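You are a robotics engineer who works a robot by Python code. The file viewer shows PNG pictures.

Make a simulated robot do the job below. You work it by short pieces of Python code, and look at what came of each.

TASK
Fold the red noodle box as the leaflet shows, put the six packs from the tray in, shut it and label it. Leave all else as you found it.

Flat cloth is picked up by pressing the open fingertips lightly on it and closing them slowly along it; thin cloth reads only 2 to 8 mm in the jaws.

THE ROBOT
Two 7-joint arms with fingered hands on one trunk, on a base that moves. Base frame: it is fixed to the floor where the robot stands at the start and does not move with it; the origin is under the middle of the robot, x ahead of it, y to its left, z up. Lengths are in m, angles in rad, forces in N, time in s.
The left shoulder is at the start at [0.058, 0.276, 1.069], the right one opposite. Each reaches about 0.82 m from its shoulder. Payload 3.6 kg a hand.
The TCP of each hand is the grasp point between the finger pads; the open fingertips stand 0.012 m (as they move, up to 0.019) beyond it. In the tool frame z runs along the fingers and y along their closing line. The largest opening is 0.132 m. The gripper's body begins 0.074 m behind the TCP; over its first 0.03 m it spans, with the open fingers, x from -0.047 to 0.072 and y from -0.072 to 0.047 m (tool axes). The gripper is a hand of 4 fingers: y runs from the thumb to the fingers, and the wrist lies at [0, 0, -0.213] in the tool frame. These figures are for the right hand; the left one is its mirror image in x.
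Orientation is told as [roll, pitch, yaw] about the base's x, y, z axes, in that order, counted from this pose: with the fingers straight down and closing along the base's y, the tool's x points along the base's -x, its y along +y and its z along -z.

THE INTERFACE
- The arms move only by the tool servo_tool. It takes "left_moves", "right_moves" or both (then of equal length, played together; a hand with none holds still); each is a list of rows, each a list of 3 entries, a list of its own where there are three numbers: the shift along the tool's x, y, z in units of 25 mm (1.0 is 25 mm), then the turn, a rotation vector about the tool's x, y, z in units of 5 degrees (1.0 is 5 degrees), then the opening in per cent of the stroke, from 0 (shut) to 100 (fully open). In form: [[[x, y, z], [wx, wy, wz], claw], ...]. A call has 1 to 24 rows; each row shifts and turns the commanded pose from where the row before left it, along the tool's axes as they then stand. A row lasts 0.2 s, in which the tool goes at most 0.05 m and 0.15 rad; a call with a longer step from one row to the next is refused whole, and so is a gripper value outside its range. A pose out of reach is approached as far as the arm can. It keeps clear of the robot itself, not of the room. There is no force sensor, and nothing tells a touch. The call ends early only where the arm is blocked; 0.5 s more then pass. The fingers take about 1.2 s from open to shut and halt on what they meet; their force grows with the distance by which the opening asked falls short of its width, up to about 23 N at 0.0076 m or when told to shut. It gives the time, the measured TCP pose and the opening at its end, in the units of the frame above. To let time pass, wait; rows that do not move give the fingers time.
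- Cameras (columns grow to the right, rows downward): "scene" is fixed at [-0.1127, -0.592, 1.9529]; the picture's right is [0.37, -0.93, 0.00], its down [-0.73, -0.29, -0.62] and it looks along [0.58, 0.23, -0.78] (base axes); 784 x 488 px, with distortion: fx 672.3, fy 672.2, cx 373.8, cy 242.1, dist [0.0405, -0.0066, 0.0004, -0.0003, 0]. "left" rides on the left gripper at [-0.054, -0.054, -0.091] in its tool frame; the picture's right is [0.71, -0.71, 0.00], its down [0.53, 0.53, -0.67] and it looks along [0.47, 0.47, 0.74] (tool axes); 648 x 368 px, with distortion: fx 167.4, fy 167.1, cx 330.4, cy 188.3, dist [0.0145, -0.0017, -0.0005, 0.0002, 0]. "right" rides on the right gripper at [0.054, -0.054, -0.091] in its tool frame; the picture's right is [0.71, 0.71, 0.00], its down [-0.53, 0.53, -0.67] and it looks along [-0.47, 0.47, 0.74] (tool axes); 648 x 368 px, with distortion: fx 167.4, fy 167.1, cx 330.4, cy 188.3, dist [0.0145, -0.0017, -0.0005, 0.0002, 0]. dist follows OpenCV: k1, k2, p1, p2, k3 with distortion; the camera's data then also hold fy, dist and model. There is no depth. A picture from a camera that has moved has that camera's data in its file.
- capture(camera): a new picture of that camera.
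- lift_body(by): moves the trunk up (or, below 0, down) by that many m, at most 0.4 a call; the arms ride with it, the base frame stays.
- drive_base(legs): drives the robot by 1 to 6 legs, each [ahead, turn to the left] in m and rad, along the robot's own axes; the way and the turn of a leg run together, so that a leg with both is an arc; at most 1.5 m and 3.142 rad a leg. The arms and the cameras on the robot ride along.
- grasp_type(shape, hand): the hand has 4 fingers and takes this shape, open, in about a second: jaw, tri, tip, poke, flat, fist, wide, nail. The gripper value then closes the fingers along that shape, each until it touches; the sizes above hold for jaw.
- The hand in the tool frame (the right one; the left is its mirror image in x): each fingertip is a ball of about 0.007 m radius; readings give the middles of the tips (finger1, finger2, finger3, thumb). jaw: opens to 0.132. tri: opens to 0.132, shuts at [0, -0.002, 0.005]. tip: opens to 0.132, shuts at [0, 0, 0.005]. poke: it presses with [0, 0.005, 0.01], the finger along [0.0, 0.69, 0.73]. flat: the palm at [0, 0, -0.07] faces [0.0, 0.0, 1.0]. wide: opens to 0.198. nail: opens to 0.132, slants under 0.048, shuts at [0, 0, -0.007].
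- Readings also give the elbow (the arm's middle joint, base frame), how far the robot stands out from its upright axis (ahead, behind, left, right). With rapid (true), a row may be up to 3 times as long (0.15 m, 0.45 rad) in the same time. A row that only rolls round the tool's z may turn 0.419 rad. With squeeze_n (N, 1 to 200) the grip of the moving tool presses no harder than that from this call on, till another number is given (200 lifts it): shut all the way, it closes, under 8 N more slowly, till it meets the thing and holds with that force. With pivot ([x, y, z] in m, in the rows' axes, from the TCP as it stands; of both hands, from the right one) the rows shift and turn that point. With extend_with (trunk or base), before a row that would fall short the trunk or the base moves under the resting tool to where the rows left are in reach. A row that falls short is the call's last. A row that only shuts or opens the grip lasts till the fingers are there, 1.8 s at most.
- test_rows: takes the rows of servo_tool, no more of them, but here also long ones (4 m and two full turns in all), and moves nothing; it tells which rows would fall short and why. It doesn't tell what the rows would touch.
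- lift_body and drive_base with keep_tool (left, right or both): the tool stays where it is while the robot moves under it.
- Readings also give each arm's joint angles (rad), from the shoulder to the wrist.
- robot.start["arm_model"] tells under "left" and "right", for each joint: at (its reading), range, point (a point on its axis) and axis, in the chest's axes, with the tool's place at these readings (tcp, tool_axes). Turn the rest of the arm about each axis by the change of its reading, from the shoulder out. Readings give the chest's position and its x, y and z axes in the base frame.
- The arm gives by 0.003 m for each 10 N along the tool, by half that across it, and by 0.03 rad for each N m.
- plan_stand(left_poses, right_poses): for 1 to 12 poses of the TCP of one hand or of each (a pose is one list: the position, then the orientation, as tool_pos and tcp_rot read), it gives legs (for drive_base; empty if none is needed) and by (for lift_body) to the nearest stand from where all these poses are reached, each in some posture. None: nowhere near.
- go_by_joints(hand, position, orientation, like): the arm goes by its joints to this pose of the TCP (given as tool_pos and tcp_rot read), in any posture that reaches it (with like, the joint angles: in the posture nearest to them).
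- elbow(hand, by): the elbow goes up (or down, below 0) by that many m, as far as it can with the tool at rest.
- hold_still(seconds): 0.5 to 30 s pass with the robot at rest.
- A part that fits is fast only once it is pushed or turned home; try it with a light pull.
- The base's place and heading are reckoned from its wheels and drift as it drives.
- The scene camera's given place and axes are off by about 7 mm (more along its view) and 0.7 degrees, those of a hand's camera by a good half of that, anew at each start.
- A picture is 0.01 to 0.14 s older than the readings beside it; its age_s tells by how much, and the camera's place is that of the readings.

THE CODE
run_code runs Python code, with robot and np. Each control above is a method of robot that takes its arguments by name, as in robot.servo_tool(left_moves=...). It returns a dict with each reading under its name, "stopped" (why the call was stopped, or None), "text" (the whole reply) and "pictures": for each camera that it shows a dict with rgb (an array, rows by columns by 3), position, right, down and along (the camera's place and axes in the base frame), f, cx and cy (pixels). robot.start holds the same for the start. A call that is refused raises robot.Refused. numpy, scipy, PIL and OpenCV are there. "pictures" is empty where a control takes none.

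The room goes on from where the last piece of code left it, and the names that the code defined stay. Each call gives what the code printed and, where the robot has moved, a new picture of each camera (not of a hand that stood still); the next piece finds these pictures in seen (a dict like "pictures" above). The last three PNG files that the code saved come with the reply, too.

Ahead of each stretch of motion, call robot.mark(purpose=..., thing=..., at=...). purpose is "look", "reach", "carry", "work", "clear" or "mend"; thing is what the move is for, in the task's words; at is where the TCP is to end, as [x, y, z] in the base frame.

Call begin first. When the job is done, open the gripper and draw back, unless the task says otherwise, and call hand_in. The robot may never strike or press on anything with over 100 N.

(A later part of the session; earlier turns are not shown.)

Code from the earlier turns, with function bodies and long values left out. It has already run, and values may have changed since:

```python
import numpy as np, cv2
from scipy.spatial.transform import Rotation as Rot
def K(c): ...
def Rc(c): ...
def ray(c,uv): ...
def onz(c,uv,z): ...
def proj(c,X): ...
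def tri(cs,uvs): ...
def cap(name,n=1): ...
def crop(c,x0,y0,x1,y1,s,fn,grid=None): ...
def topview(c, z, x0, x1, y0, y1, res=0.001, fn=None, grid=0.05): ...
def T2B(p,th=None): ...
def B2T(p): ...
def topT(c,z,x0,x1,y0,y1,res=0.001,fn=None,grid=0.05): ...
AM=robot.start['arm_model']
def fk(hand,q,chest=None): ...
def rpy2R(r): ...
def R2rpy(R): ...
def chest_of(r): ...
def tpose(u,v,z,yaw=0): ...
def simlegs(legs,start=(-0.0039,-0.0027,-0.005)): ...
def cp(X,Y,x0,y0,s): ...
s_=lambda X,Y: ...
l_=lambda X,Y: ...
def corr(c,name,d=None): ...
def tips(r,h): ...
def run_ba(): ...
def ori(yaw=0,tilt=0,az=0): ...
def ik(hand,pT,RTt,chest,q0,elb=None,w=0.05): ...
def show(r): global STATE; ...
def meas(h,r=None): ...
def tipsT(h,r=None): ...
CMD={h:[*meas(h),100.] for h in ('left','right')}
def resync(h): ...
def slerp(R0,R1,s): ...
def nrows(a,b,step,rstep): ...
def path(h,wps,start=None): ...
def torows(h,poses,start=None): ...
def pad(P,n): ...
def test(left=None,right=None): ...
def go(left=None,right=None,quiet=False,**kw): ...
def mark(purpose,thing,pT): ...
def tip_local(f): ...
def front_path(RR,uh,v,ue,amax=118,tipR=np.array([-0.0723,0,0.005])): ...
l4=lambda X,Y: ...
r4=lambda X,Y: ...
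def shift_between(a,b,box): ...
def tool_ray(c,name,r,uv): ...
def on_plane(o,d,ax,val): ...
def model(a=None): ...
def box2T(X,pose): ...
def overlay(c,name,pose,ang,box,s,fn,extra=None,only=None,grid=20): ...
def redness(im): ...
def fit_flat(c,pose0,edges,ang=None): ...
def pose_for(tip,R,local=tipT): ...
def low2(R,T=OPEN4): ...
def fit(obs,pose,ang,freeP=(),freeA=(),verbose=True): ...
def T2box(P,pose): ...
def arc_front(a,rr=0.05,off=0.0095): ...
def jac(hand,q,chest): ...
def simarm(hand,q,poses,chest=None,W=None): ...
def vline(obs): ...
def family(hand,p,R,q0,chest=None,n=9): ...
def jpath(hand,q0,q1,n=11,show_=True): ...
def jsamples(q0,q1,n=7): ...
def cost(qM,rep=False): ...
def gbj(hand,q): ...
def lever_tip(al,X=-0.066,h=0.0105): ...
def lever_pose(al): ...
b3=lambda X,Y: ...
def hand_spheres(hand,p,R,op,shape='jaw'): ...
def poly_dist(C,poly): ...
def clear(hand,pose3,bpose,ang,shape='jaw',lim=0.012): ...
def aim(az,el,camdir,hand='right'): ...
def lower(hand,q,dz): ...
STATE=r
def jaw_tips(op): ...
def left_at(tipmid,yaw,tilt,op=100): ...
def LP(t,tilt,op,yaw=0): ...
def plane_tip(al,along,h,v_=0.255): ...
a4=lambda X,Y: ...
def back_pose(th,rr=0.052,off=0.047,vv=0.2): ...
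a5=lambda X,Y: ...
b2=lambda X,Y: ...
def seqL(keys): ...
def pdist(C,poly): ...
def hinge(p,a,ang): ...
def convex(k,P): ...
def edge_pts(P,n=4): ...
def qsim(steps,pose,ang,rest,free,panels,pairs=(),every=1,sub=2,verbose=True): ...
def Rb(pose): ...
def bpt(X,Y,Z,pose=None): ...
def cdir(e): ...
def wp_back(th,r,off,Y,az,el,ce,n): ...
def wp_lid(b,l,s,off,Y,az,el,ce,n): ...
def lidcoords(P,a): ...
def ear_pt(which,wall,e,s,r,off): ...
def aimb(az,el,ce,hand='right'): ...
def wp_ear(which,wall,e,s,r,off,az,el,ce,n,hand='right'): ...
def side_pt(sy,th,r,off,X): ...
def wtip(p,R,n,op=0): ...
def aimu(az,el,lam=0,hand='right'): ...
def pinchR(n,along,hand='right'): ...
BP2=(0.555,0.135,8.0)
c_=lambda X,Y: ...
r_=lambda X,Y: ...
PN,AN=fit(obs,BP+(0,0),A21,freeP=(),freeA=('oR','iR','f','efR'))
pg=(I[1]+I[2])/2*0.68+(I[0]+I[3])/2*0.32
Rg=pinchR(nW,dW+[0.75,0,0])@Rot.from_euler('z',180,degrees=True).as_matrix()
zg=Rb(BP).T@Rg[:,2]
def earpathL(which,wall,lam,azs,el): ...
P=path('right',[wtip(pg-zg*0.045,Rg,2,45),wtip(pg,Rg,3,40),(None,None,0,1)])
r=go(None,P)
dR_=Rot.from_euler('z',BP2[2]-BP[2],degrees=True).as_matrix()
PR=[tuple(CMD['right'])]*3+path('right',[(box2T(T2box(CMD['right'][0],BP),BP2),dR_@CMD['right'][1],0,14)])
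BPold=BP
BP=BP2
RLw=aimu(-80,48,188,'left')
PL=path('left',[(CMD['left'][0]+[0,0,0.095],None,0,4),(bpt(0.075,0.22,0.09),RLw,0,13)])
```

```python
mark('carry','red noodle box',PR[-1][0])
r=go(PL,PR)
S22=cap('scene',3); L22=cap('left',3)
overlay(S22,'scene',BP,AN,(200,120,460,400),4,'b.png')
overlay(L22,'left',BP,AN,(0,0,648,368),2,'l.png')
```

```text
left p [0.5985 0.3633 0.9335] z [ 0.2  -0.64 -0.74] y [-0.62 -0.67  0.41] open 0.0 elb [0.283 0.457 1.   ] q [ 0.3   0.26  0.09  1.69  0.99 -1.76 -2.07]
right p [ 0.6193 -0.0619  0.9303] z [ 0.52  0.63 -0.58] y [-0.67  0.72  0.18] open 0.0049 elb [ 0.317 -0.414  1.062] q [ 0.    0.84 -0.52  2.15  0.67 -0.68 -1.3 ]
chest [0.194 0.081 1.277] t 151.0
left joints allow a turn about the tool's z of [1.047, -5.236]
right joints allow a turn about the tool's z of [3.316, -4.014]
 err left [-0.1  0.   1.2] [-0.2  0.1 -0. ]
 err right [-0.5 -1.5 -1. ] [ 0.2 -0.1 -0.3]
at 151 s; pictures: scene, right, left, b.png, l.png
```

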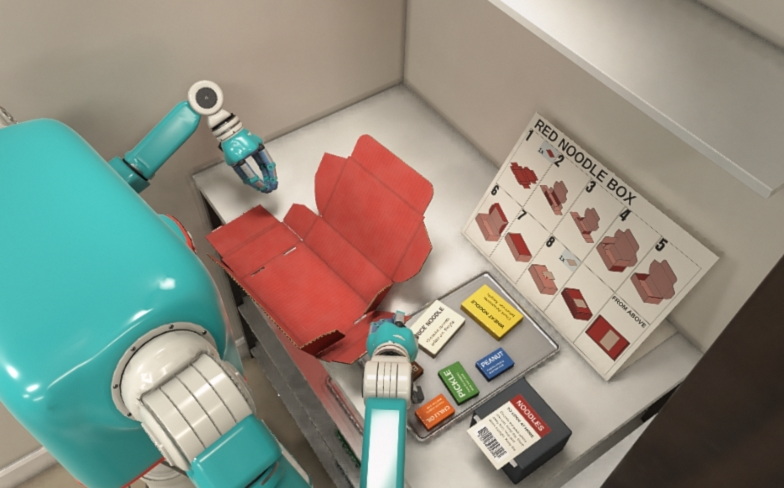

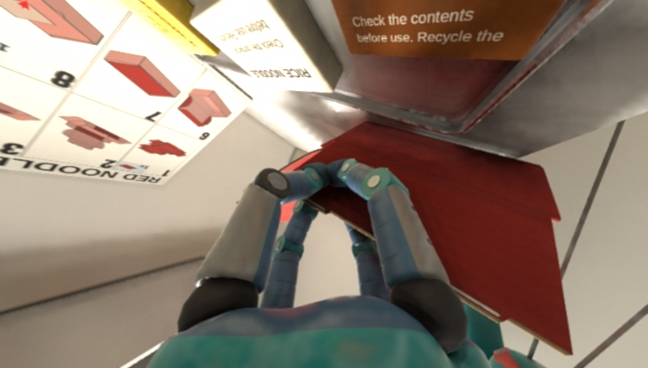

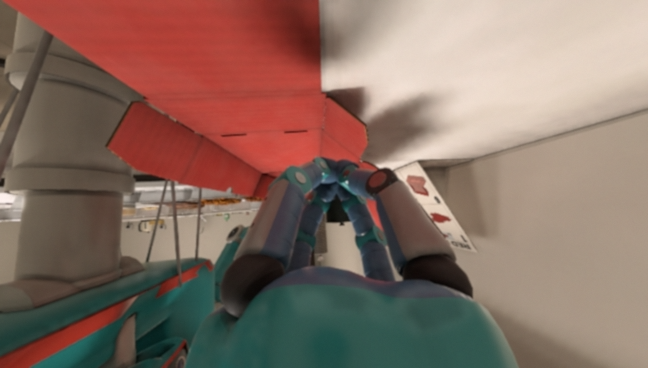

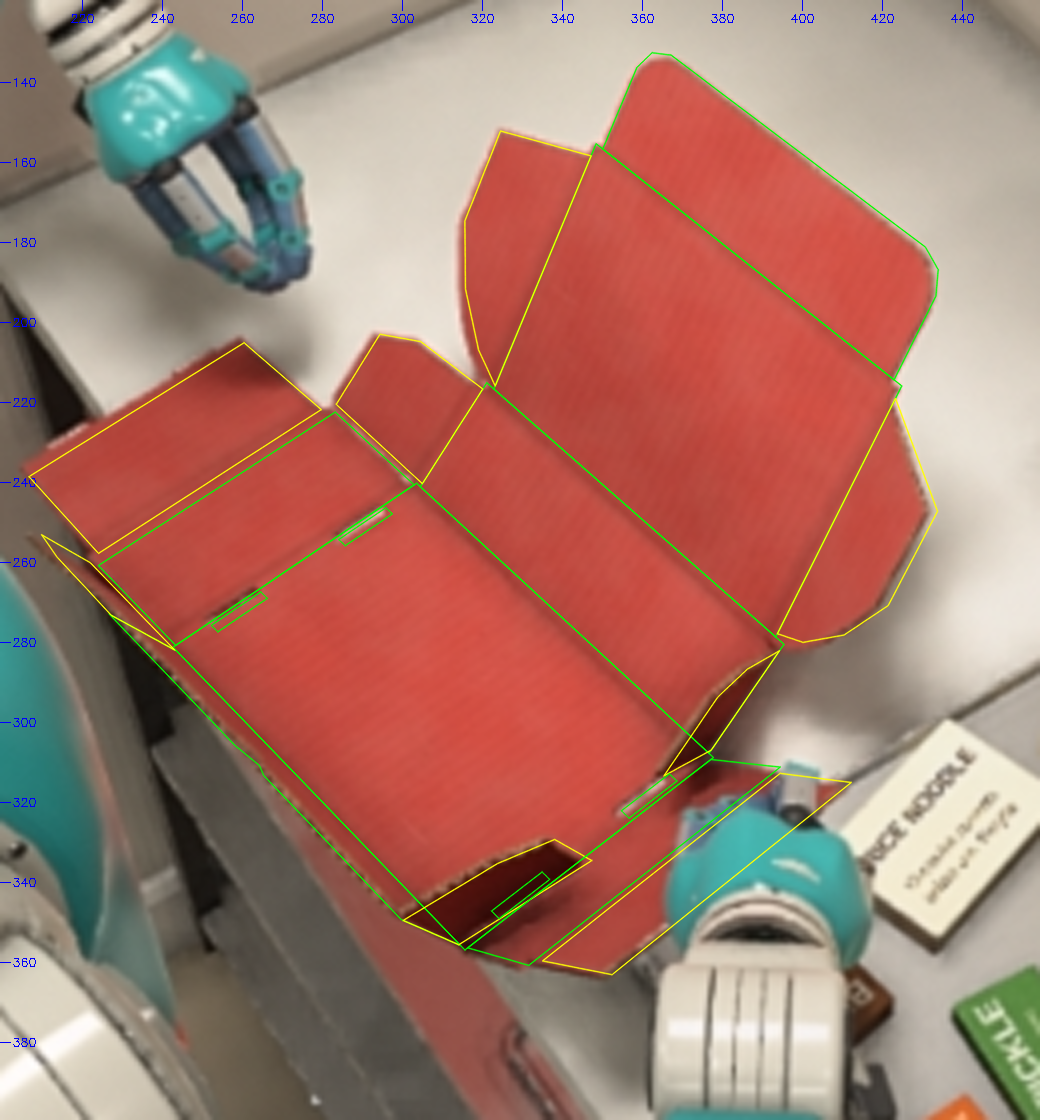

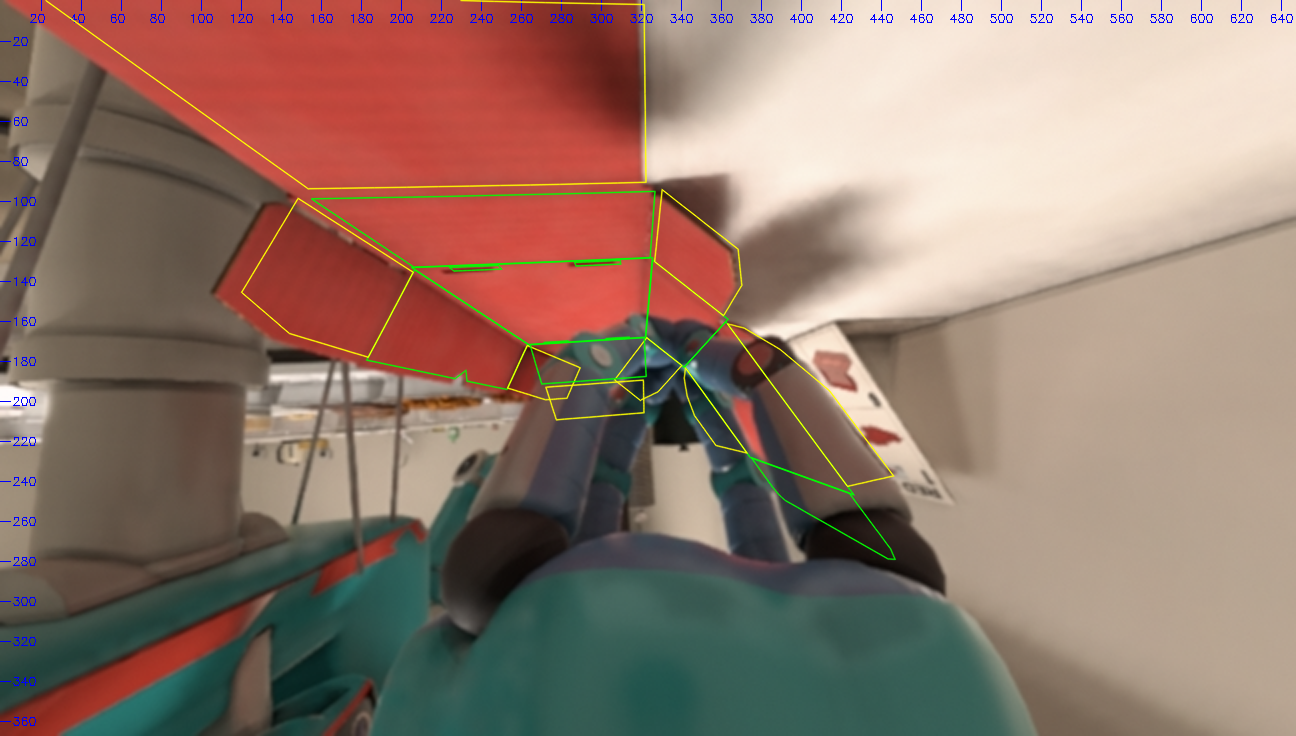

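```python
crop(S22,200,190,420,380,6,'a.png',grid=20)
```

```text
at 151 s; pictures: a.png
```

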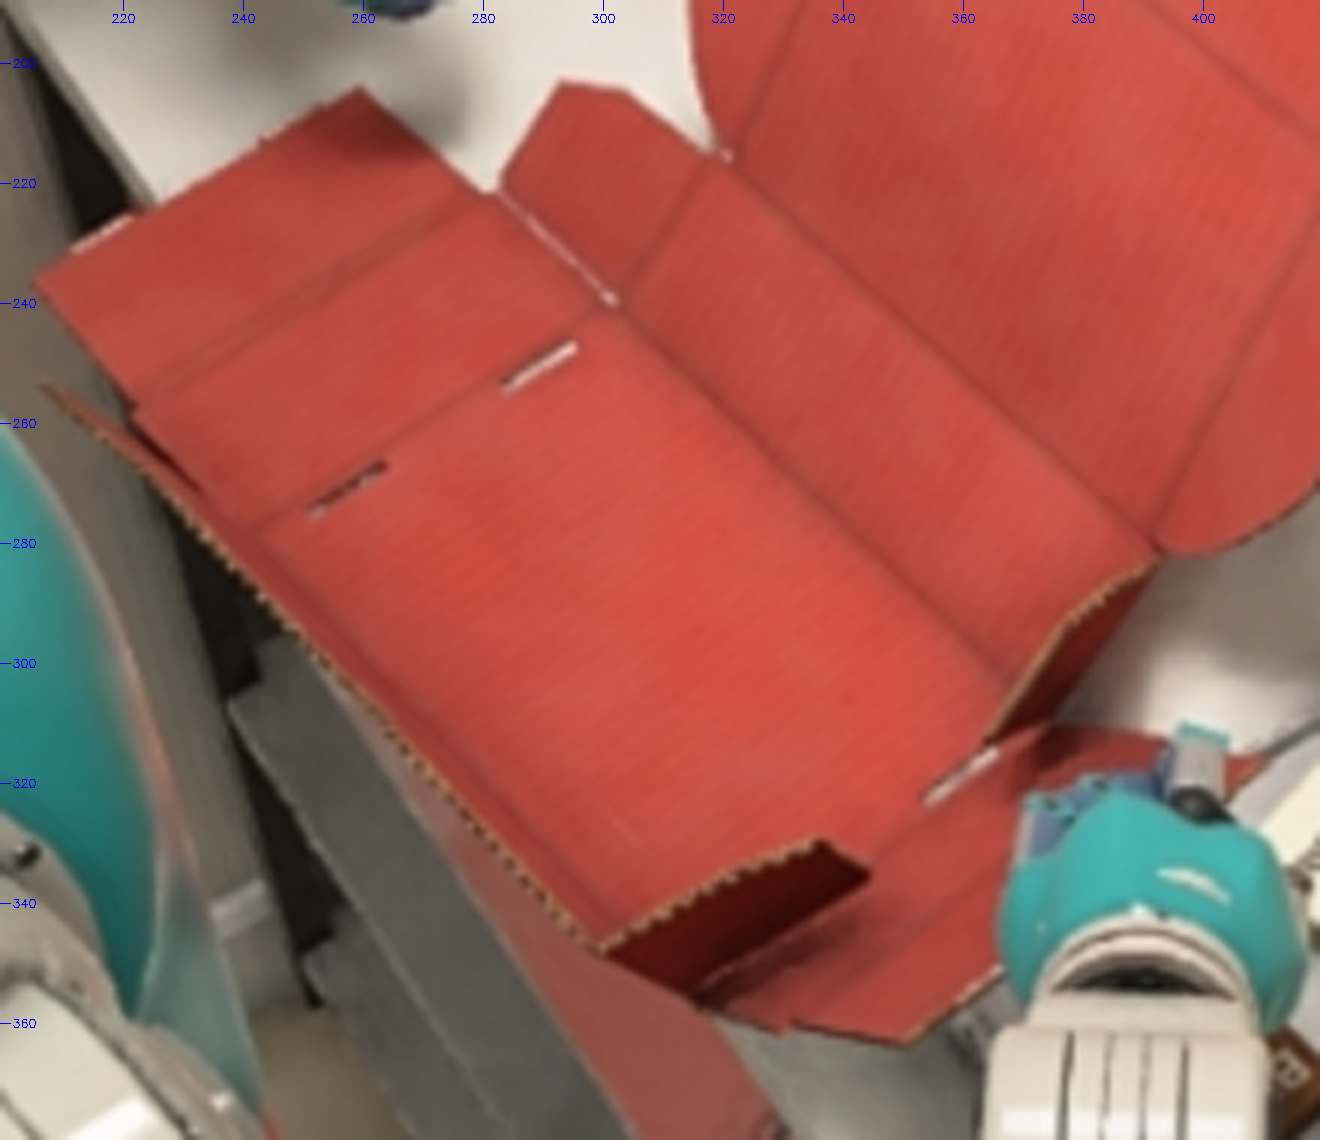

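```python
c_=lambda X,Y: cp(X,Y,200,190,6)
obs=[(S22,'scene','ebL',2,c_(562,80)),(S22,'scene','ebL',3,c_(626,90)),(S22,'scene','ebL',1,c_(499,178)),(S22,'scene','iL',2,c_(360,85)),(S22,'scene','iL',1,c_(32,280)),(S22,'scene','b',1,c_(1162,552)),
(S22,'scene','sRa',2,c_(1000,752)),(S22,'scene','sRa',3,c_(928,806)),(S22,'scene','sLb',2,c_(305,510)),(S22,'scene','sLa',2,c_(572,339)),(S22,'scene','efR',2,c_(822,839)),(S22,'scene','efR',1,c_(872,876)),(S22,'scene','f',1,c_(596,953)),(S22,'scene','ebR',1,c_(985,741)),
(S22,'scene','iR',1,c_(908,1043)),(S22,'scene','oR',1,c_(782,1032)),(S22,'scene','efL',2,c_(42,384)),(S22,'scene','dL',4,cp(500,128,200,120,4)),(L22,'left','efL',2,cp(214,293,0,0,2))]
PN,AN=fit(obs,BP+(0,0),AN,freeP=(0,1,2),freeA=('b','l','f','efR','ebR','oR','iR','efL'))
BP=tuple(PN[:3])
def holdpose(which,b,e,tilt,roll,s=0.055,r=0.034,dz=0.):
    """pinch on a back ear; tilt = lean of the hand toward the ear's tip when the wall is upright"""
    sy=1 if which[2]=='L' else -1; t=np.radians(b); er=np.radians(e)
    h=np.array([np.cos(t),0,np.sin(t)]); n=np.array([-np.sin(t),0,np.cos(t)]); w=np.array([0,sy,0.])
    d=np.cos(er)*w+np.sin(er)*n; m=np.sin(er)*w-np.cos(er)*n; a=np.radians(tilt)
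    R=pinchR(m,-h*np.cos(a)-d*np.sin(a),'right' if sy<0 else 'left')@Rot.from_euler('z',roll,degrees=True).as_matrix()
    return bpt(*ear_pt(which,b,e,s,r,0))+[0,0,dz]-R[:,2]*0.005,R
b0=AN['b']
for roll in (0,-90):
    p0,R0_=holdpose('ebR',b0,82,36,roll)
    Pa=path('right',[(CMD['right'][0]-CMD['right'][1][:,2]*0.04,None,45,3),(p0-R0_[:,2]*0.06+[-0.005,-0.01,0],R0_,45,0.02),(p0,R0_,45,3)])
    Pb=path('right',[(*holdpose('ebR',b,e,36,roll,dz=dz),0,2) for b,e,dz in ((58,88,-0.002),(72,96,-0.002),(84,110,-0.002),(91,128,-0.004))],start=list(Pa[-1]))
    S=simarm('right',STATE['right_joint angles'],Pa+Pb); print('roll',roll,len(Pa))
    for i,(Q,(q,e)) in enumerate(zip(Pa+Pb,S)):
        if i%2==0 or i==len(S)-1: print(T2box(Q[0],BP).round(3),q.round(2),e.round(2),clear('right',Q,BP,AN,lim=0.008) if i<len(Pa) else '')
```

```text
pose [0.5523 0.1381 7.6327 0.     0.    ] {'b': 42.1, 'l': 15.7, 'f': 66.1, 'efR': 71.5, 'ebR': 73.3, 'oR': 42.9, 'iR': 4.0, 'efL': -4.2} res 1.7
roll 0 14
[ 0.033 -0.213  0.097] [-0.02  0.88 -0.5   2.19  0.69 -0.68 -1.29] [ 0.31 -0.42  1.07] {'iR': 'f1 3'}
[ 0.017 -0.228  0.112] [-0.07  0.95 -0.45  2.26  0.72 -0.67 -1.28] [ 0.3  -0.44  1.09] {}
[ 0.031 -0.205  0.116] [ 0.24  0.95 -0.57  2.22  0.88 -1.01 -1.25] [ 0.38 -0.42  1.1 ] {'iR': 'f1 -0'}
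[ 0.045 -0.182  0.119] [ 0.53  0.87 -0.7   2.08  1.06 -1.31 -1.26] [ 0.45 -0.38  1.11] {'iR': 'f1 3'}
[ 0.06  -0.158  0.123] [ 0.77  0.73 -0.81  1.85  1.21 -1.55 -1.31] [ 0.51 -0.32  1.13] {}
[ 0.074 -0.135  0.127] [ 0.97  0.55 -0.91  1.53  1.32 -1.74 -1.41] [ 0.55 -0.25  1.15] {}
[ 0.07  -0.126  0.088] [ 0.93  0.51 -0.96  1.48  1.26 -1.67 -1.44] [ 0.54 -0.24  1.13] {}
[ 0.058 -0.118  0.065] [ 0.88  0.52 -1.02  1.61  1.1  -1.6  -1.29] [ 0.53 -0.25  1.12] 
[ 0.042 -0.111  0.056] [ 0.84  0.52 -1.13  1.83  0.78 -1.61 -0.98] [ 0.52 -0.25  1.11] 
[ 0.031 -0.1    0.047] [ 0.8   0.43 -1.25  1.88  0.46 -1.72 -0.67] [ 0.51 -0.23  1.09] 
[ 0.03  -0.085  0.037] [ 0.77  0.27 -1.29  1.75  0.26 -1.88 -0.41] [ 0.49 -0.19  1.06] 
[ 0.032 -0.077  0.033] [ 0.76  0.18 -1.28  1.64  0.2  -1.94 -0.29] [ 0.48 -0.16  1.06] 
roll -90 21
[ 0.033 -0.213  0.097] [-0.02  0.88 -0.5   2.19  0.69 -0.68 -1.29] [ 0.31 -0.42  1.07] {'iR': 'f1 3'}
[ 0.017 -0.228  0.112] [-0.07  0.95 -0.45  2.26  0.72 -0.67 -1.28] [ 0.3  -0.44  1.09] {}
[ 0.024 -0.216  0.114] [ 0.15  1.09 -0.62  2.2   0.97 -0.64 -1.51] [ 0.36 -0.45  1.13] {}
[ 0.032 -0.203  0.116] [ 0.38  1.13 -0.77  2.12  1.23 -0.7  -1.81] [ 0.41 -0.44  1.15] {'iR': 'f4 4'}
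[ 0.04  -0.191  0.118] [ 0.56  1.09 -0.87  2.03  1.4  -0.85 -2.09] [ 0.44 -0.42  1.16] {'iR': 'f1 -3'}
[ 0.047 -0.178  0.12 ] [ 0.71  1.02 -0.93  1.92  1.49 -1.02 -2.31] [ 0.48 -0.39  1.17] {'iR': 'f1 -6'}
[ 0.055 -0.166  0.122] [ 0.85  0.92 -1.    1.82  1.54 -1.19 -2.5 ] [ 0.51 -0.36  1.18] {'iR': 'f1 5'}
[ 0.063 -0.154  0.124] [ 0.98  0.82 -1.07  1.7   1.55 -1.35 -2.68] [ 0.54 -0.32  1.19] {}
[ 0.07  -0.141  0.126] [ 1.09  0.71 -1.14  1.59  1.53 -1.48 -2.86] [ 0.56 -0.28  1.2 ] {}
[ 0.072 -0.131  0.107] [ 1.12  0.63 -1.2   1.51  1.49 -1.5  -2.96] [ 0.56 -0.25  1.19] {}
[ 0.068 -0.121  0.068] [ 1.08  0.57 -1.24  1.45  1.44 -1.44 -2.98] [ 0.56 -0.24  1.17] {'l': 'cam 4', 'ebR': 'f2 7', 'dR': 'cam -5'}
[ 0.049 -0.115  0.061] [ 1.07  0.62 -1.34  1.75  1.1  -1.38 -2.57] [ 0.56 -0.26  1.17] 
[ 0.035 -0.107  0.052] [ 1.05  0.56 -1.45  1.89  0.77 -1.48 -2.2 ] [ 0.55 -0.24  1.16] 
[ 0.028 -0.093  0.042] [ 1.01  0.4  -1.52  1.85  0.54 -1.7  -1.87] [ 0.54 -0.2   1.13] 
[ 0.032 -0.077  0.033] [ 0.97  0.22 -1.49  1.64  0.47 -1.86 -1.63] [ 0.52 -0.15  1.1 ]
at 151 s; pictures: none, as the robot has not moved
```

```python
TI=31
p0,R0_=holdpose('ebR',b0,80,TI,0)
Rm=slerp(CMD['right'][1],R0_,0.4)
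Pa=path('right',[(CMD['right'][0]-CMD['right'][1][:,2]*0.004,None,40,2),(CMD['right'][0]-CMD['right'][1][:,2]*0.04,None,45,2),(bpt(0.035,-0.205,0.14),Rm,45,0.02),(p0-R0_[:,2]*0.05,R0_,45,0.02)])
for Q,(q,e) in zip(Pa,simarm('right',STATE['right_joint angles'],Pa)): print(T2box(Q[0],BP).round(3),q.round(2),e.round(2),clear('right',Q,BP,AN,lim=0.008))
test(None,Pa)
mark('reach','right back ear of the red noodle box',Pa[-1][0])
r=go(None,Pa)
S23=cap('scene',3); R23=cap('right',3)
overlay(S23,'scene',BP,AN,(200,190,460,400),5,'b.png')
overlay(R23,'right',BP,AN,(150,30,500,330),4,'r.png')
```

```text
[ 0.039 -0.207  0.09 ] [ 0.01  0.85 -0.52  2.15  0.67 -0.68 -1.3 ] [ 0.32 -0.41  1.06] {'iR': 'f1 6'}
[ 0.038 -0.208  0.091] [ 0.    0.85 -0.51  2.16  0.68 -0.68 -1.3 ] [ 0.32 -0.41  1.06] {}
[ 0.027 -0.218  0.102] [-0.03  0.9  -0.48  2.21  0.7  -0.67 -1.29] [ 0.31 -0.43  1.07] {}
[ 0.017 -0.228  0.112] [-0.07  0.95 -0.45  2.26  0.72 -0.67 -1.28] [ 0.3  -0.44  1.09] {}
[ 0.021 -0.222  0.119] [ 0.05  0.99 -0.49  2.27  0.81 -0.81 -1.26] [ 0.33 -0.44  1.1 ] {}
[ 0.026 -0.216  0.126] [ 0.18  1.01 -0.53  2.25  0.92 -0.94 -1.26] [ 0.37 -0.43  1.11] {'iR': 'f1 3'}
[ 0.03  -0.211  0.133] [ 0.32  1.01 -0.57  2.22  1.02 -1.07 -1.26] [ 0.4  -0.43  1.12] {'iR': 'f1 3'}
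[ 0.035 -0.205  0.14 ] [ 0.44  0.99 -0.62  2.17  1.12 -1.2  -1.27] [ 0.43 -0.41  1.13] {}
[ 0.045 -0.189  0.135] [ 0.59  0.91 -0.7   2.06  1.19 -1.33 -1.3 ] [ 0.46 -0.38  1.13] {}
[ 0.054 -0.174  0.13 ] [ 0.71  0.82 -0.77  1.92  1.25 -1.45 -1.33] [ 0.49 -0.35  1.13] {}
[ 0.064 -0.158  0.125] [ 0.82  0.73 -0.84  1.76  1.31 -1.55 -1.38] [ 0.52 -0.31  1.14] {}
[ 0.074 -0.143  0.12 ] [ 0.93  0.62 -0.9   1.58  1.36 -1.64 -1.44] [ 0.54 -0.27  1.15] {}
[ 0.083 -0.127  0.115] [ 1.02  0.5  -0.96  1.36  1.4  -1.73 -1.52] [ 0.56 -0.23  1.16] {}
right 13 every row is in reach
right 
left p [0.5983 0.363  0.9313] z [ 0.21 -0.64 -0.74] y [-0.62 -0.67  0.4 ] open 0.0 elb [0.281 0.46  1.006] q [ 0.3   0.26  0.09  1.69  0.99 -1.76 -2.07]
right p [0.651  0.0226 0.9606] z [-0.3   0.05 -0.95] y [-0.82  0.49  0.29] open 0.0581 elb [ 0.554 -0.23   1.158] q [ 1.01  0.5  -0.94  1.38  1.39 -1.74 -1.51]
chest [0.196 0.081 1.277] t 154.3
right joints allow a turn about the tool's z of [4.538, -1.396]
 err right [-0.6 -0.2  3. ] [ 0.1 -0.2 -0.1]
at 154 s; pictures: scene, right, b.png, r.png
```

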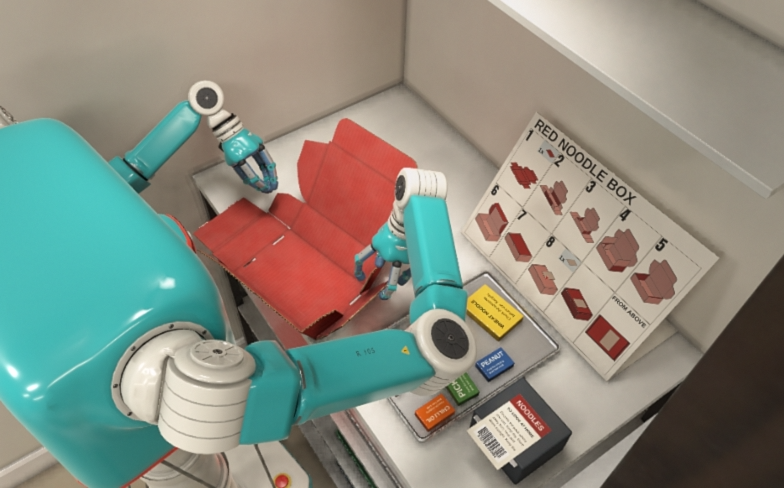

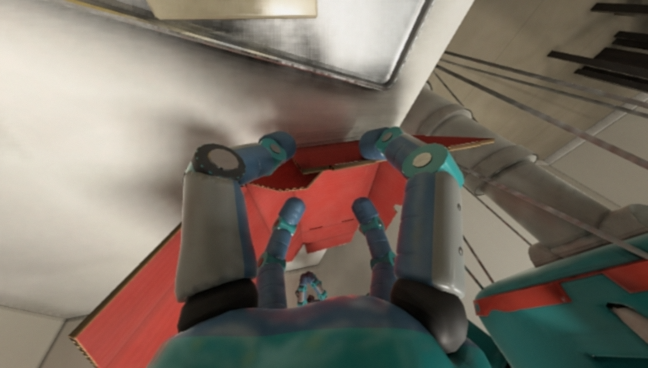

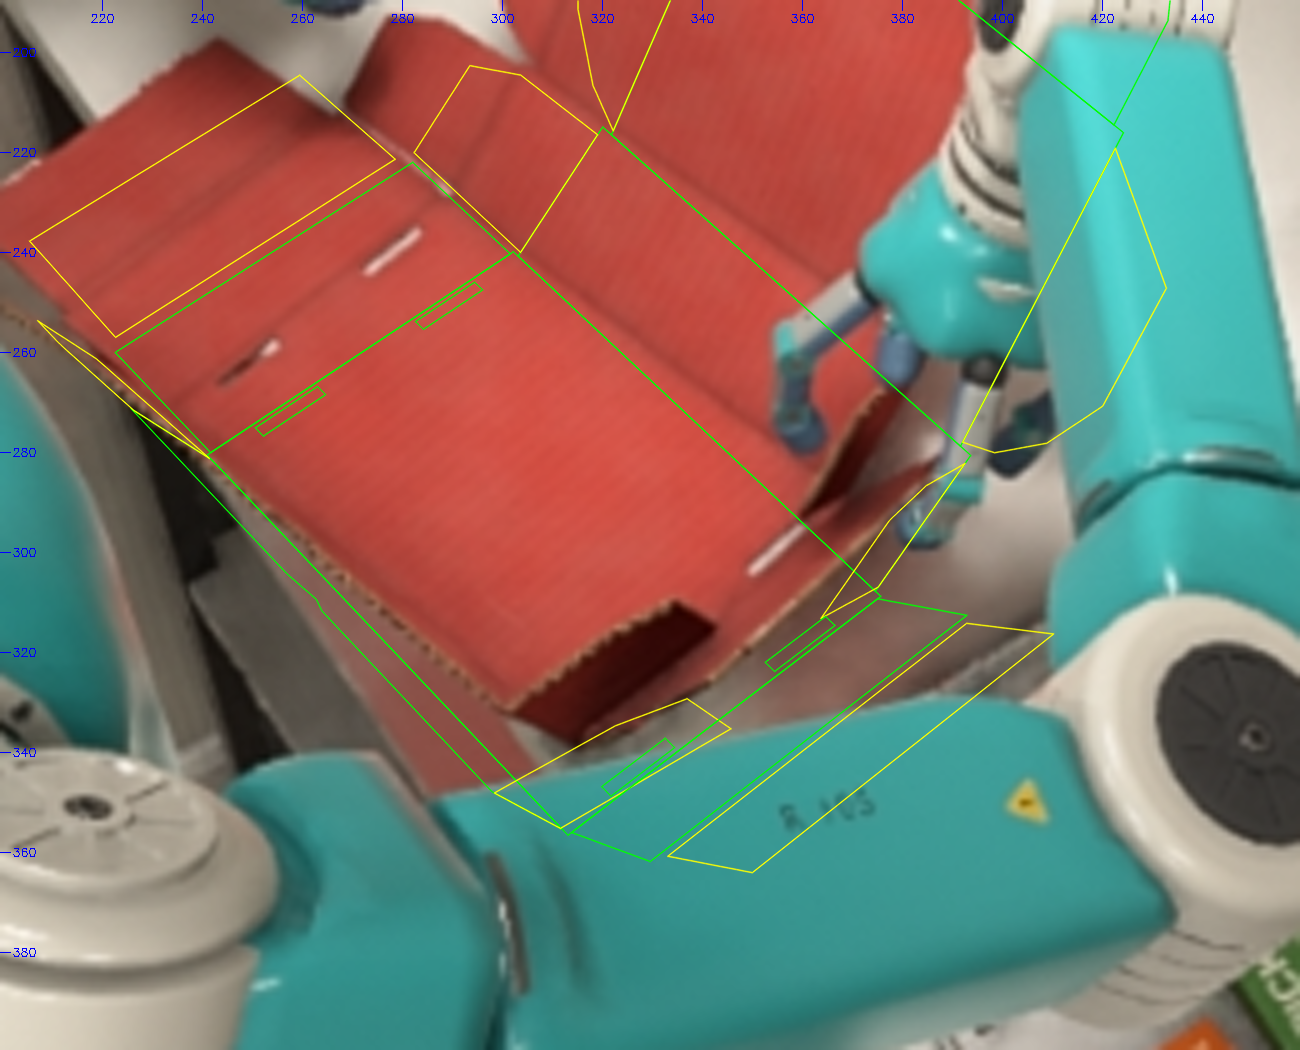

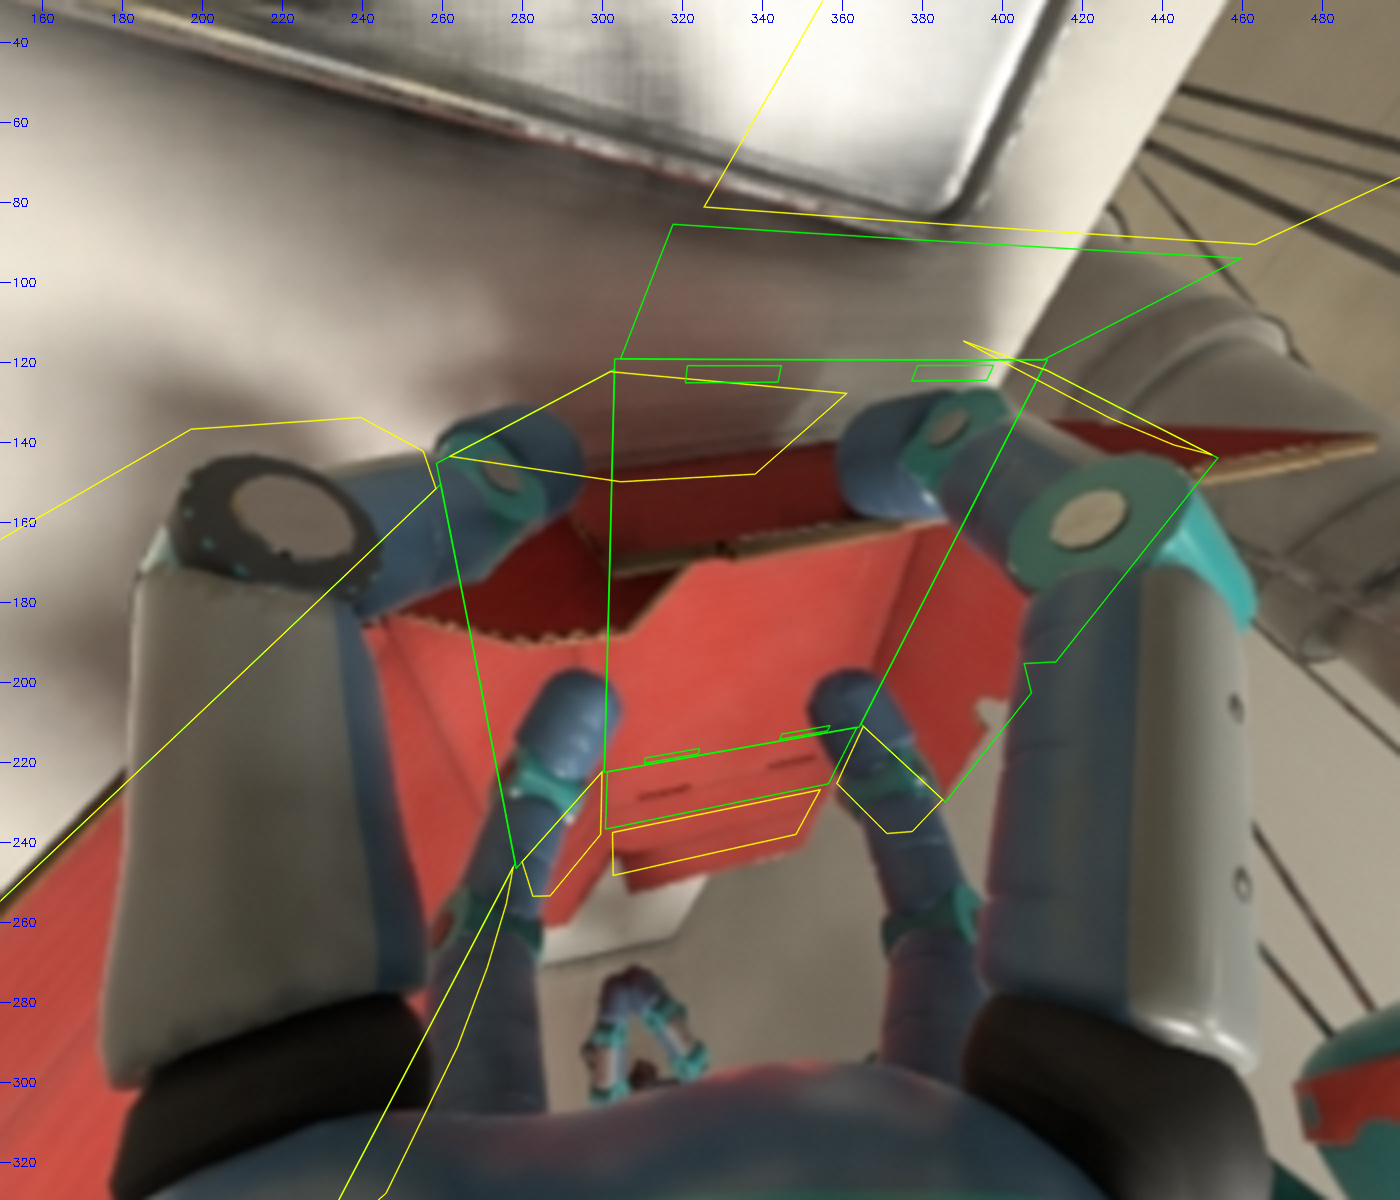

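```python
c_=lambda X,Y: cp(X,Y,200,190,5); r_=lambda X,Y: cp(X,Y,150,30,4)
obs=[(S23,'scene','ebL',2,c_(388,17)),(S23,'scene','ebL',1,c_(346,103)),(S23,'scene','iL',2,c_(220,38)),
(S23,'scene','sRa',2,c_(806,531)),(S23,'scene','sRa',3,c_(752,577)),(S23,'scene','sLb',2,c_(217,382)),(S23,'scene','sLa',2,c_(416,228)),(S23,'scene','efR',2,c_(678,599)),(S23,'scene','efR',1,c_(718,630)),(S23,'scene','f',1,c_(505,712)),(S23,'scene','ebR',1,c_(806,513)),
(R23,'right','iR',1,r_(1377,441)),(R23,'right','iR',2,r_(615,572)),(R23,'right','ebR',2,r_(632,632)),(S23,'scene','dL',4,(305.5,140.5))]
PN,AN=fit(obs,BP+(0,0),dict(AN,oR=62),freeP=(0,1,2),freeA=('b','l','f','efR','ebR','oR','iR'))
BP=tuple(PN[:3])
overlay(R23,'right',BP,AN,(150,30,500,330),3,'r.png')
print(T2box(tipsT('right'),BP).round(3),model(AN)['iR'].round(3),clear('right',(*meas('right'),45),BP,AN,lim=0.02))
```

```text
pose [ 0.5597  0.1739 13.4994  0.      0.    ] {'b': 43.2, 'l': 15.0, 'f': 64.6, 'efR': 72.6, 'ebR': 74.1, 'oR': 64.8, 'iR': -10.8} res 1.2
[[ 0.028 -0.195  0.117]
 [ 0.026 -0.143  0.123]
 [ 0.076 -0.141  0.11 ]
 [ 0.077 -0.192  0.101]] [[-0.072 -0.148  0.067]
 [-0.07  -0.188  0.121]
 [ 0.07  -0.188  0.121]
 [ 0.072 -0.148  0.067]] {'iR': 'f1 -0'}
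at 154 s; pictures: r.png
```

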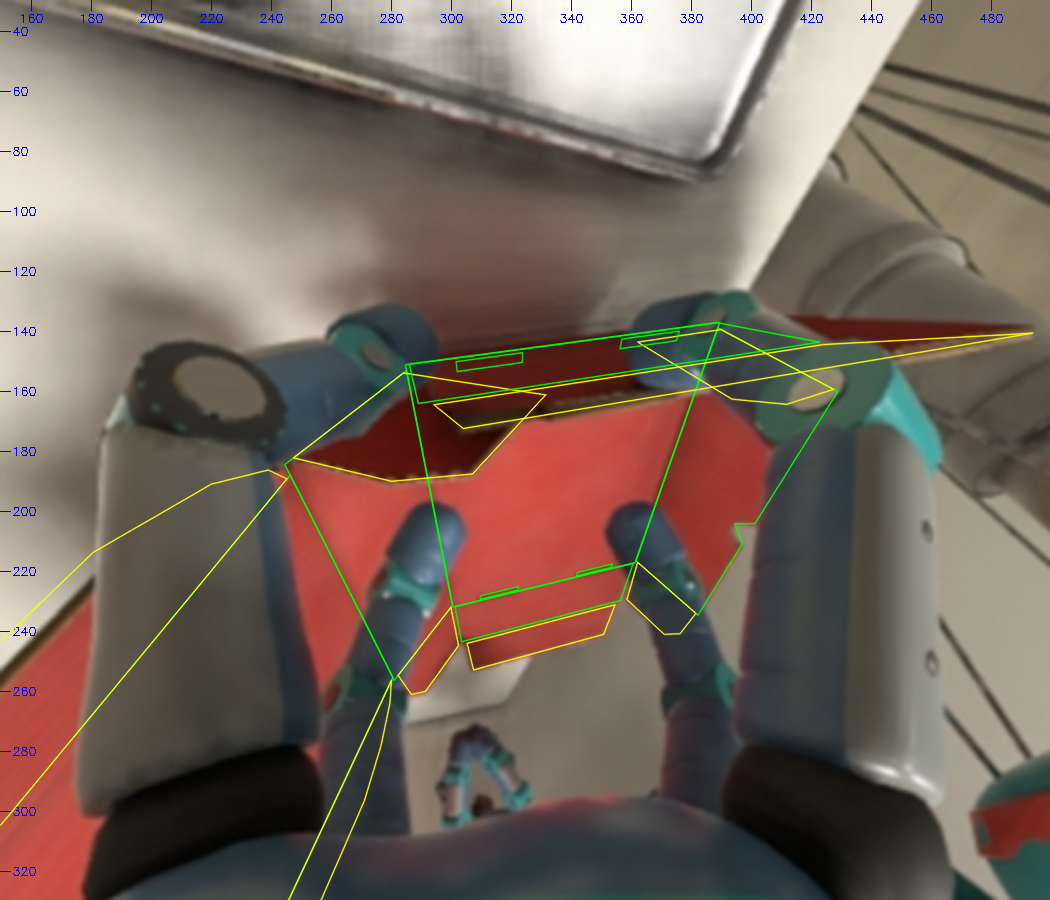

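```python
b0=AN['b']; p0,R0_=holdpose('ebR',b0,78,TI,0)
Pa=path('right',[(CMD['right'][0]+[0,-0.004,0.036],None,42,3),(p0-R0_[:,2]*0.065,R0_,38,3),(p0-R0_[:,2]*0.04,R0_,36,2)])
Pg=path('right',[(p0,R0_,36,3)],start=list(Pa[-1]))
for i,(Q,(q,e)) in enumerate(zip(Pa+Pg,simarm('right',STATE['right_joint angles'],Pa+Pg))): print(T2box(Q[0],BP).round(3),q.round(2),e.round(2),clear('right',Q,BP,AN if i<3 else dict(AN,oR=48,iR=0),lim=0.012))
```

```text
[ 0.054 -0.17   0.127] [ 1.02  0.51 -0.93  1.38  1.4  -1.76 -1.51] [ 0.56 -0.23  1.16] {'iR': 'f1 1'}
[ 0.054 -0.171  0.139] [ 1.04  0.52 -0.92  1.4   1.42 -1.78 -1.49] [ 0.56 -0.23  1.16] {'iR': 'f4 1'}
[ 0.053 -0.172  0.151] [ 1.05  0.53 -0.9   1.42  1.43 -1.8  -1.48] [ 0.56 -0.23  1.17] {'iR': 'f4 9'}
[ 0.064 -0.159  0.144] [ 1.07  0.48 -0.93  1.34  1.42 -1.78 -1.55] [ 0.56 -0.22  1.17] {}
[ 0.075 -0.145  0.137] [ 1.1   0.42 -0.94  1.25  1.4  -1.76 -1.62] [ 0.57 -0.2   1.17] {}
[ 0.085 -0.132  0.129] [ 1.13  0.37 -0.96  1.15  1.38 -1.74 -1.7 ] [ 0.57 -0.18  1.17] {}
[ 0.082 -0.131  0.117] [ 1.11  0.36 -0.97  1.15  1.37 -1.72 -1.7 ] [ 0.56 -0.18  1.17] {}
[ 0.078 -0.129  0.105] [ 1.09  0.35 -0.98  1.15  1.36 -1.7  -1.7 ] [ 0.56 -0.18  1.16] {'dR': 'f4 11'}
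[ 0.075 -0.128  0.093] [ 1.07  0.35 -0.99  1.14  1.35 -1.68 -1.7 ] [ 0.56 -0.18  1.16] {'ebR': 'f4 12', 'dR': 'f4 10'}
[ 0.071 -0.126  0.08 ] [ 1.05  0.34 -1.01  1.14  1.33 -1.66 -1.71] [ 0.55 -0.18  1.15] {'ebR': 'f1 10', 'dR': 'f4 9'}
[ 0.067 -0.125  0.067] [ 1.04  0.33 -1.02  1.13  1.32 -1.64 -1.71] [ 0.55 -0.18  1.14] {'ebR': 'f1 8', 'dR': 'f4 10', 'oR': 'f1 10', 'iR': 'f1 10'}
at 154 s; pictures: none, as the robot has not moved
```

```python
mark('mend','right back ear of the red noodle box',Pa[-1][0])
r=go(None,Pa)
S24=cap('scene',3); R24=cap('right',3)
A24=dict(AN,oR=46,iR=0)
overlay(S24,'scene',BP,A24,(180,170,440,380),5,'b.png')
overlay(R24,'right',BP,A24,(150,30,500,330),4,'r.png')
```

```text
left p [0.5982 0.3627 0.9315] z [ 0.2  -0.64 -0.74] y [-0.62 -0.67  0.4 ] open 0.0 elb [0.284 0.456 1.002] q [ 0.3   0.26  0.09  1.68  0.99 -1.76 -2.08]
right p [0.6665 0.0647 0.949 ] z [-0.29  0.04 -0.96] y [-0.88  0.38  0.28] open 0.0468 elb [ 0.561 -0.18   1.164] q [ 1.1   0.37 -1.    1.16  1.37 -1.69 -1.68]
chest [0.196 0.081 1.279] t 156.6
right joints allow a turn about the tool's z of [4.712, -1.222]
 err right [ 0.3 -1.9  1.3] [-0.1 -0.4 -0.4]
at 157 s; pictures: scene, right, b.png, r.png
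```

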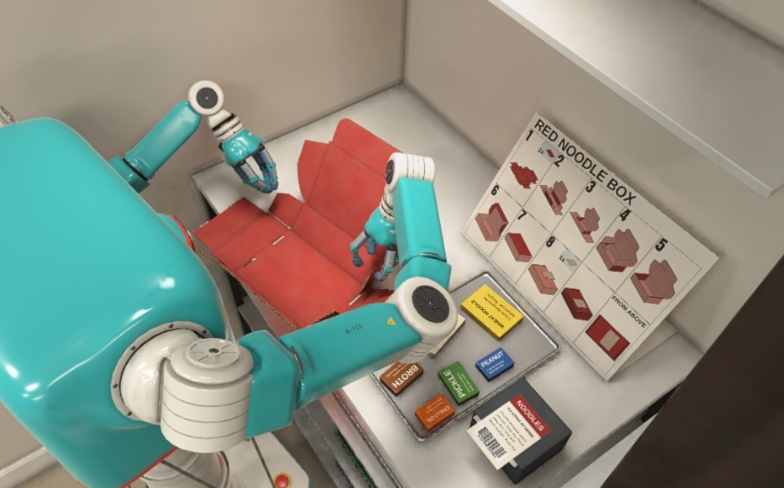

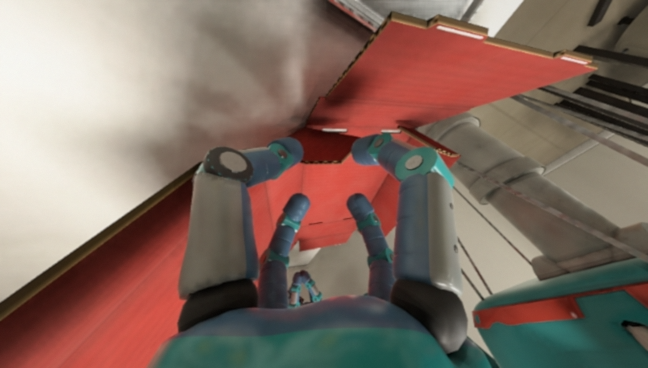

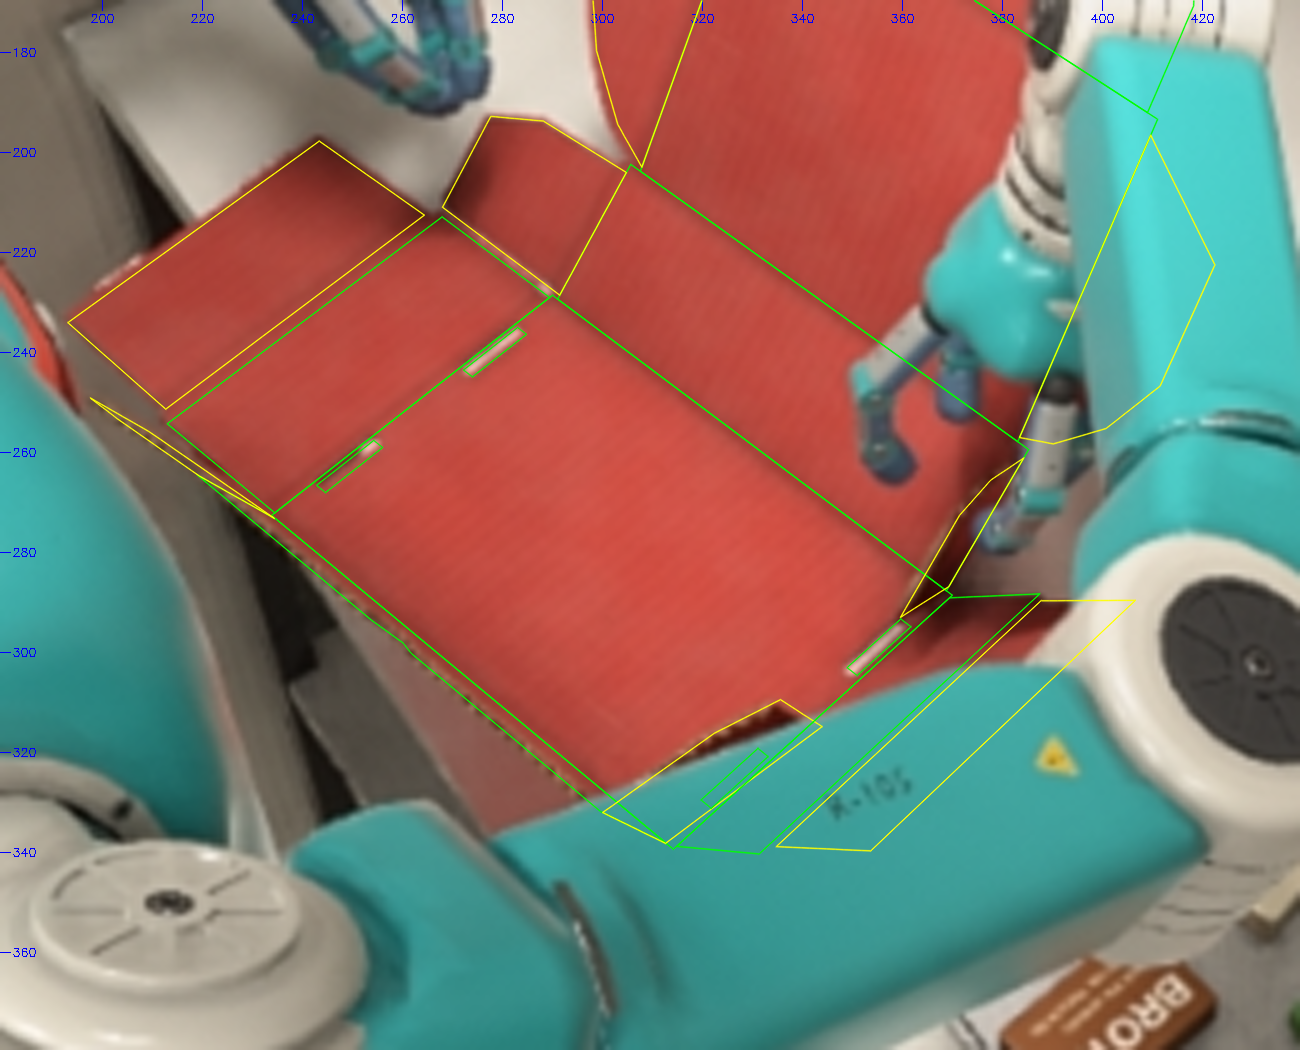

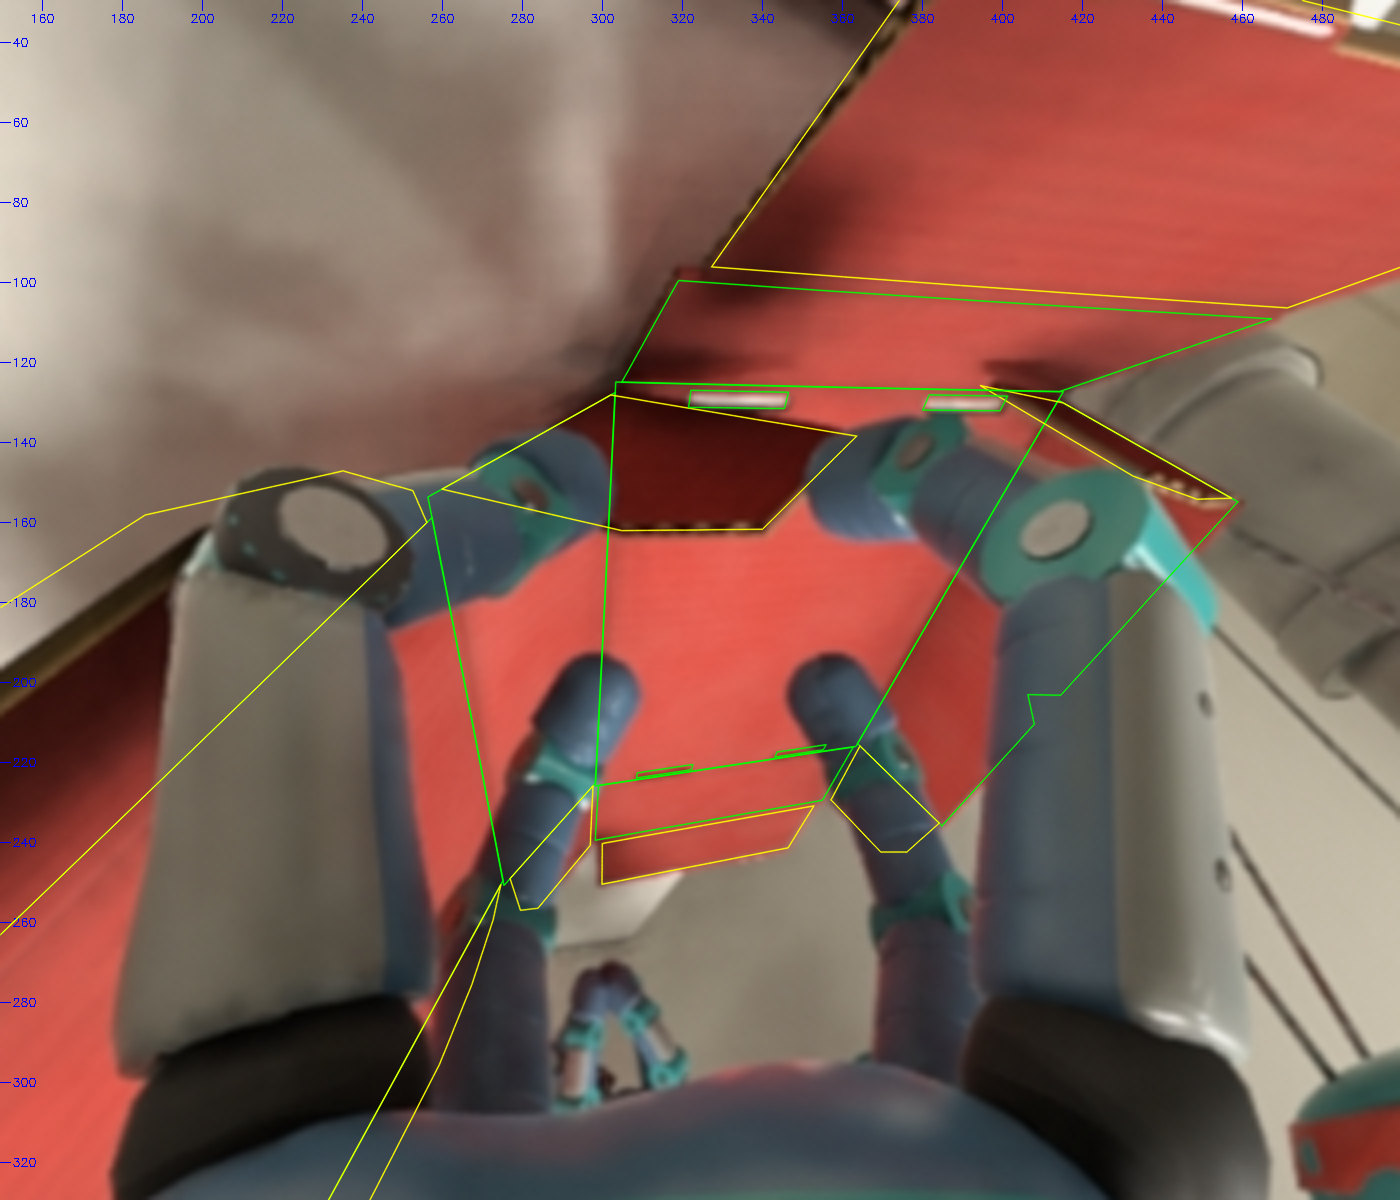

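```python
mark('reach','right back ear of the red noodle box',Pg[-1][0])
r=go(None,Pg+[(Pg[-1][0],Pg[-1][1],0)],quiet=True); print(r['right_fingertips'],r['right_opening'])
BPa=BP; hc=bpt(0.078,-0.113,0)
def shifted(du,dv,dy):
    y=BPa[2]+dy; c=hc[:2]+[du,dv]-(Rot.from_euler('z',y,degrees=True).as_matrix()@[0.078,-0.113,0])[:2]; return (c[0],c[1],y)
W=[]
for b,e,dz,f_,n in ((b0+3,82,0,0.7,3),(58,88,-0.0015,1,2),(72,96,-0.002,1,2),(83,108,-0.002,1,2),(90,124,-0.003,1,2)):
    BP=shifted(-0.008*f_,-0.030*f_,-3*f_); W.append((*holdpose('ebR',b,e,TI,0,dz=dz),0,n))
Pb=path('right',W); print(BP)
for Q,(q,e) in list(zip(Pb,simarm('right',STATE['right_joint angles'],Pb)))[::2]: print(T2box(Q[0],BP).round(3),q.round(2),e.round(2))
test(None,Pb)
```

```text
[[0.0091, -0.0004, 0.0063], [-0.0001, 0.009, 0.0065], [-0.0107, 0.0003, 0.0064], [0.0005, -0.009, 0.0053]] 0.0032
(np.float64(0.5566058655546343), np.float64(0.14917200017578106), np.float64(10.49939369860969))
[ 0.077 -0.103  0.067] [ 1.02  0.36 -1.03  1.19  1.31 -1.62 -1.65] [ 0.55 -0.19  1.14]
[ 0.067 -0.113  0.067] [ 0.99  0.41 -1.04  1.31  1.27 -1.62 -1.53] [ 0.55 -0.2   1.14]
[ 0.049 -0.115  0.061] [ 0.93  0.49 -1.11  1.6   1.06 -1.57 -1.23] [ 0.54 -0.23  1.13]
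[ 0.035 -0.107  0.052] [ 0.89  0.48 -1.21  1.79  0.75 -1.59 -0.9 ] [ 0.53 -0.23  1.12]
[ 0.028 -0.095  0.043] [ 0.86  0.38 -1.29  1.8   0.5  -1.7  -0.6 ] [ 0.52 -0.21  1.1 ]
[ 0.03  -0.081  0.035] [ 0.83  0.24 -1.3   1.67  0.36 -1.83 -0.35] [ 0.5  -0.17  1.08]
right 11 every row is in reach
right
at 159 s; pictures: scene, right
```

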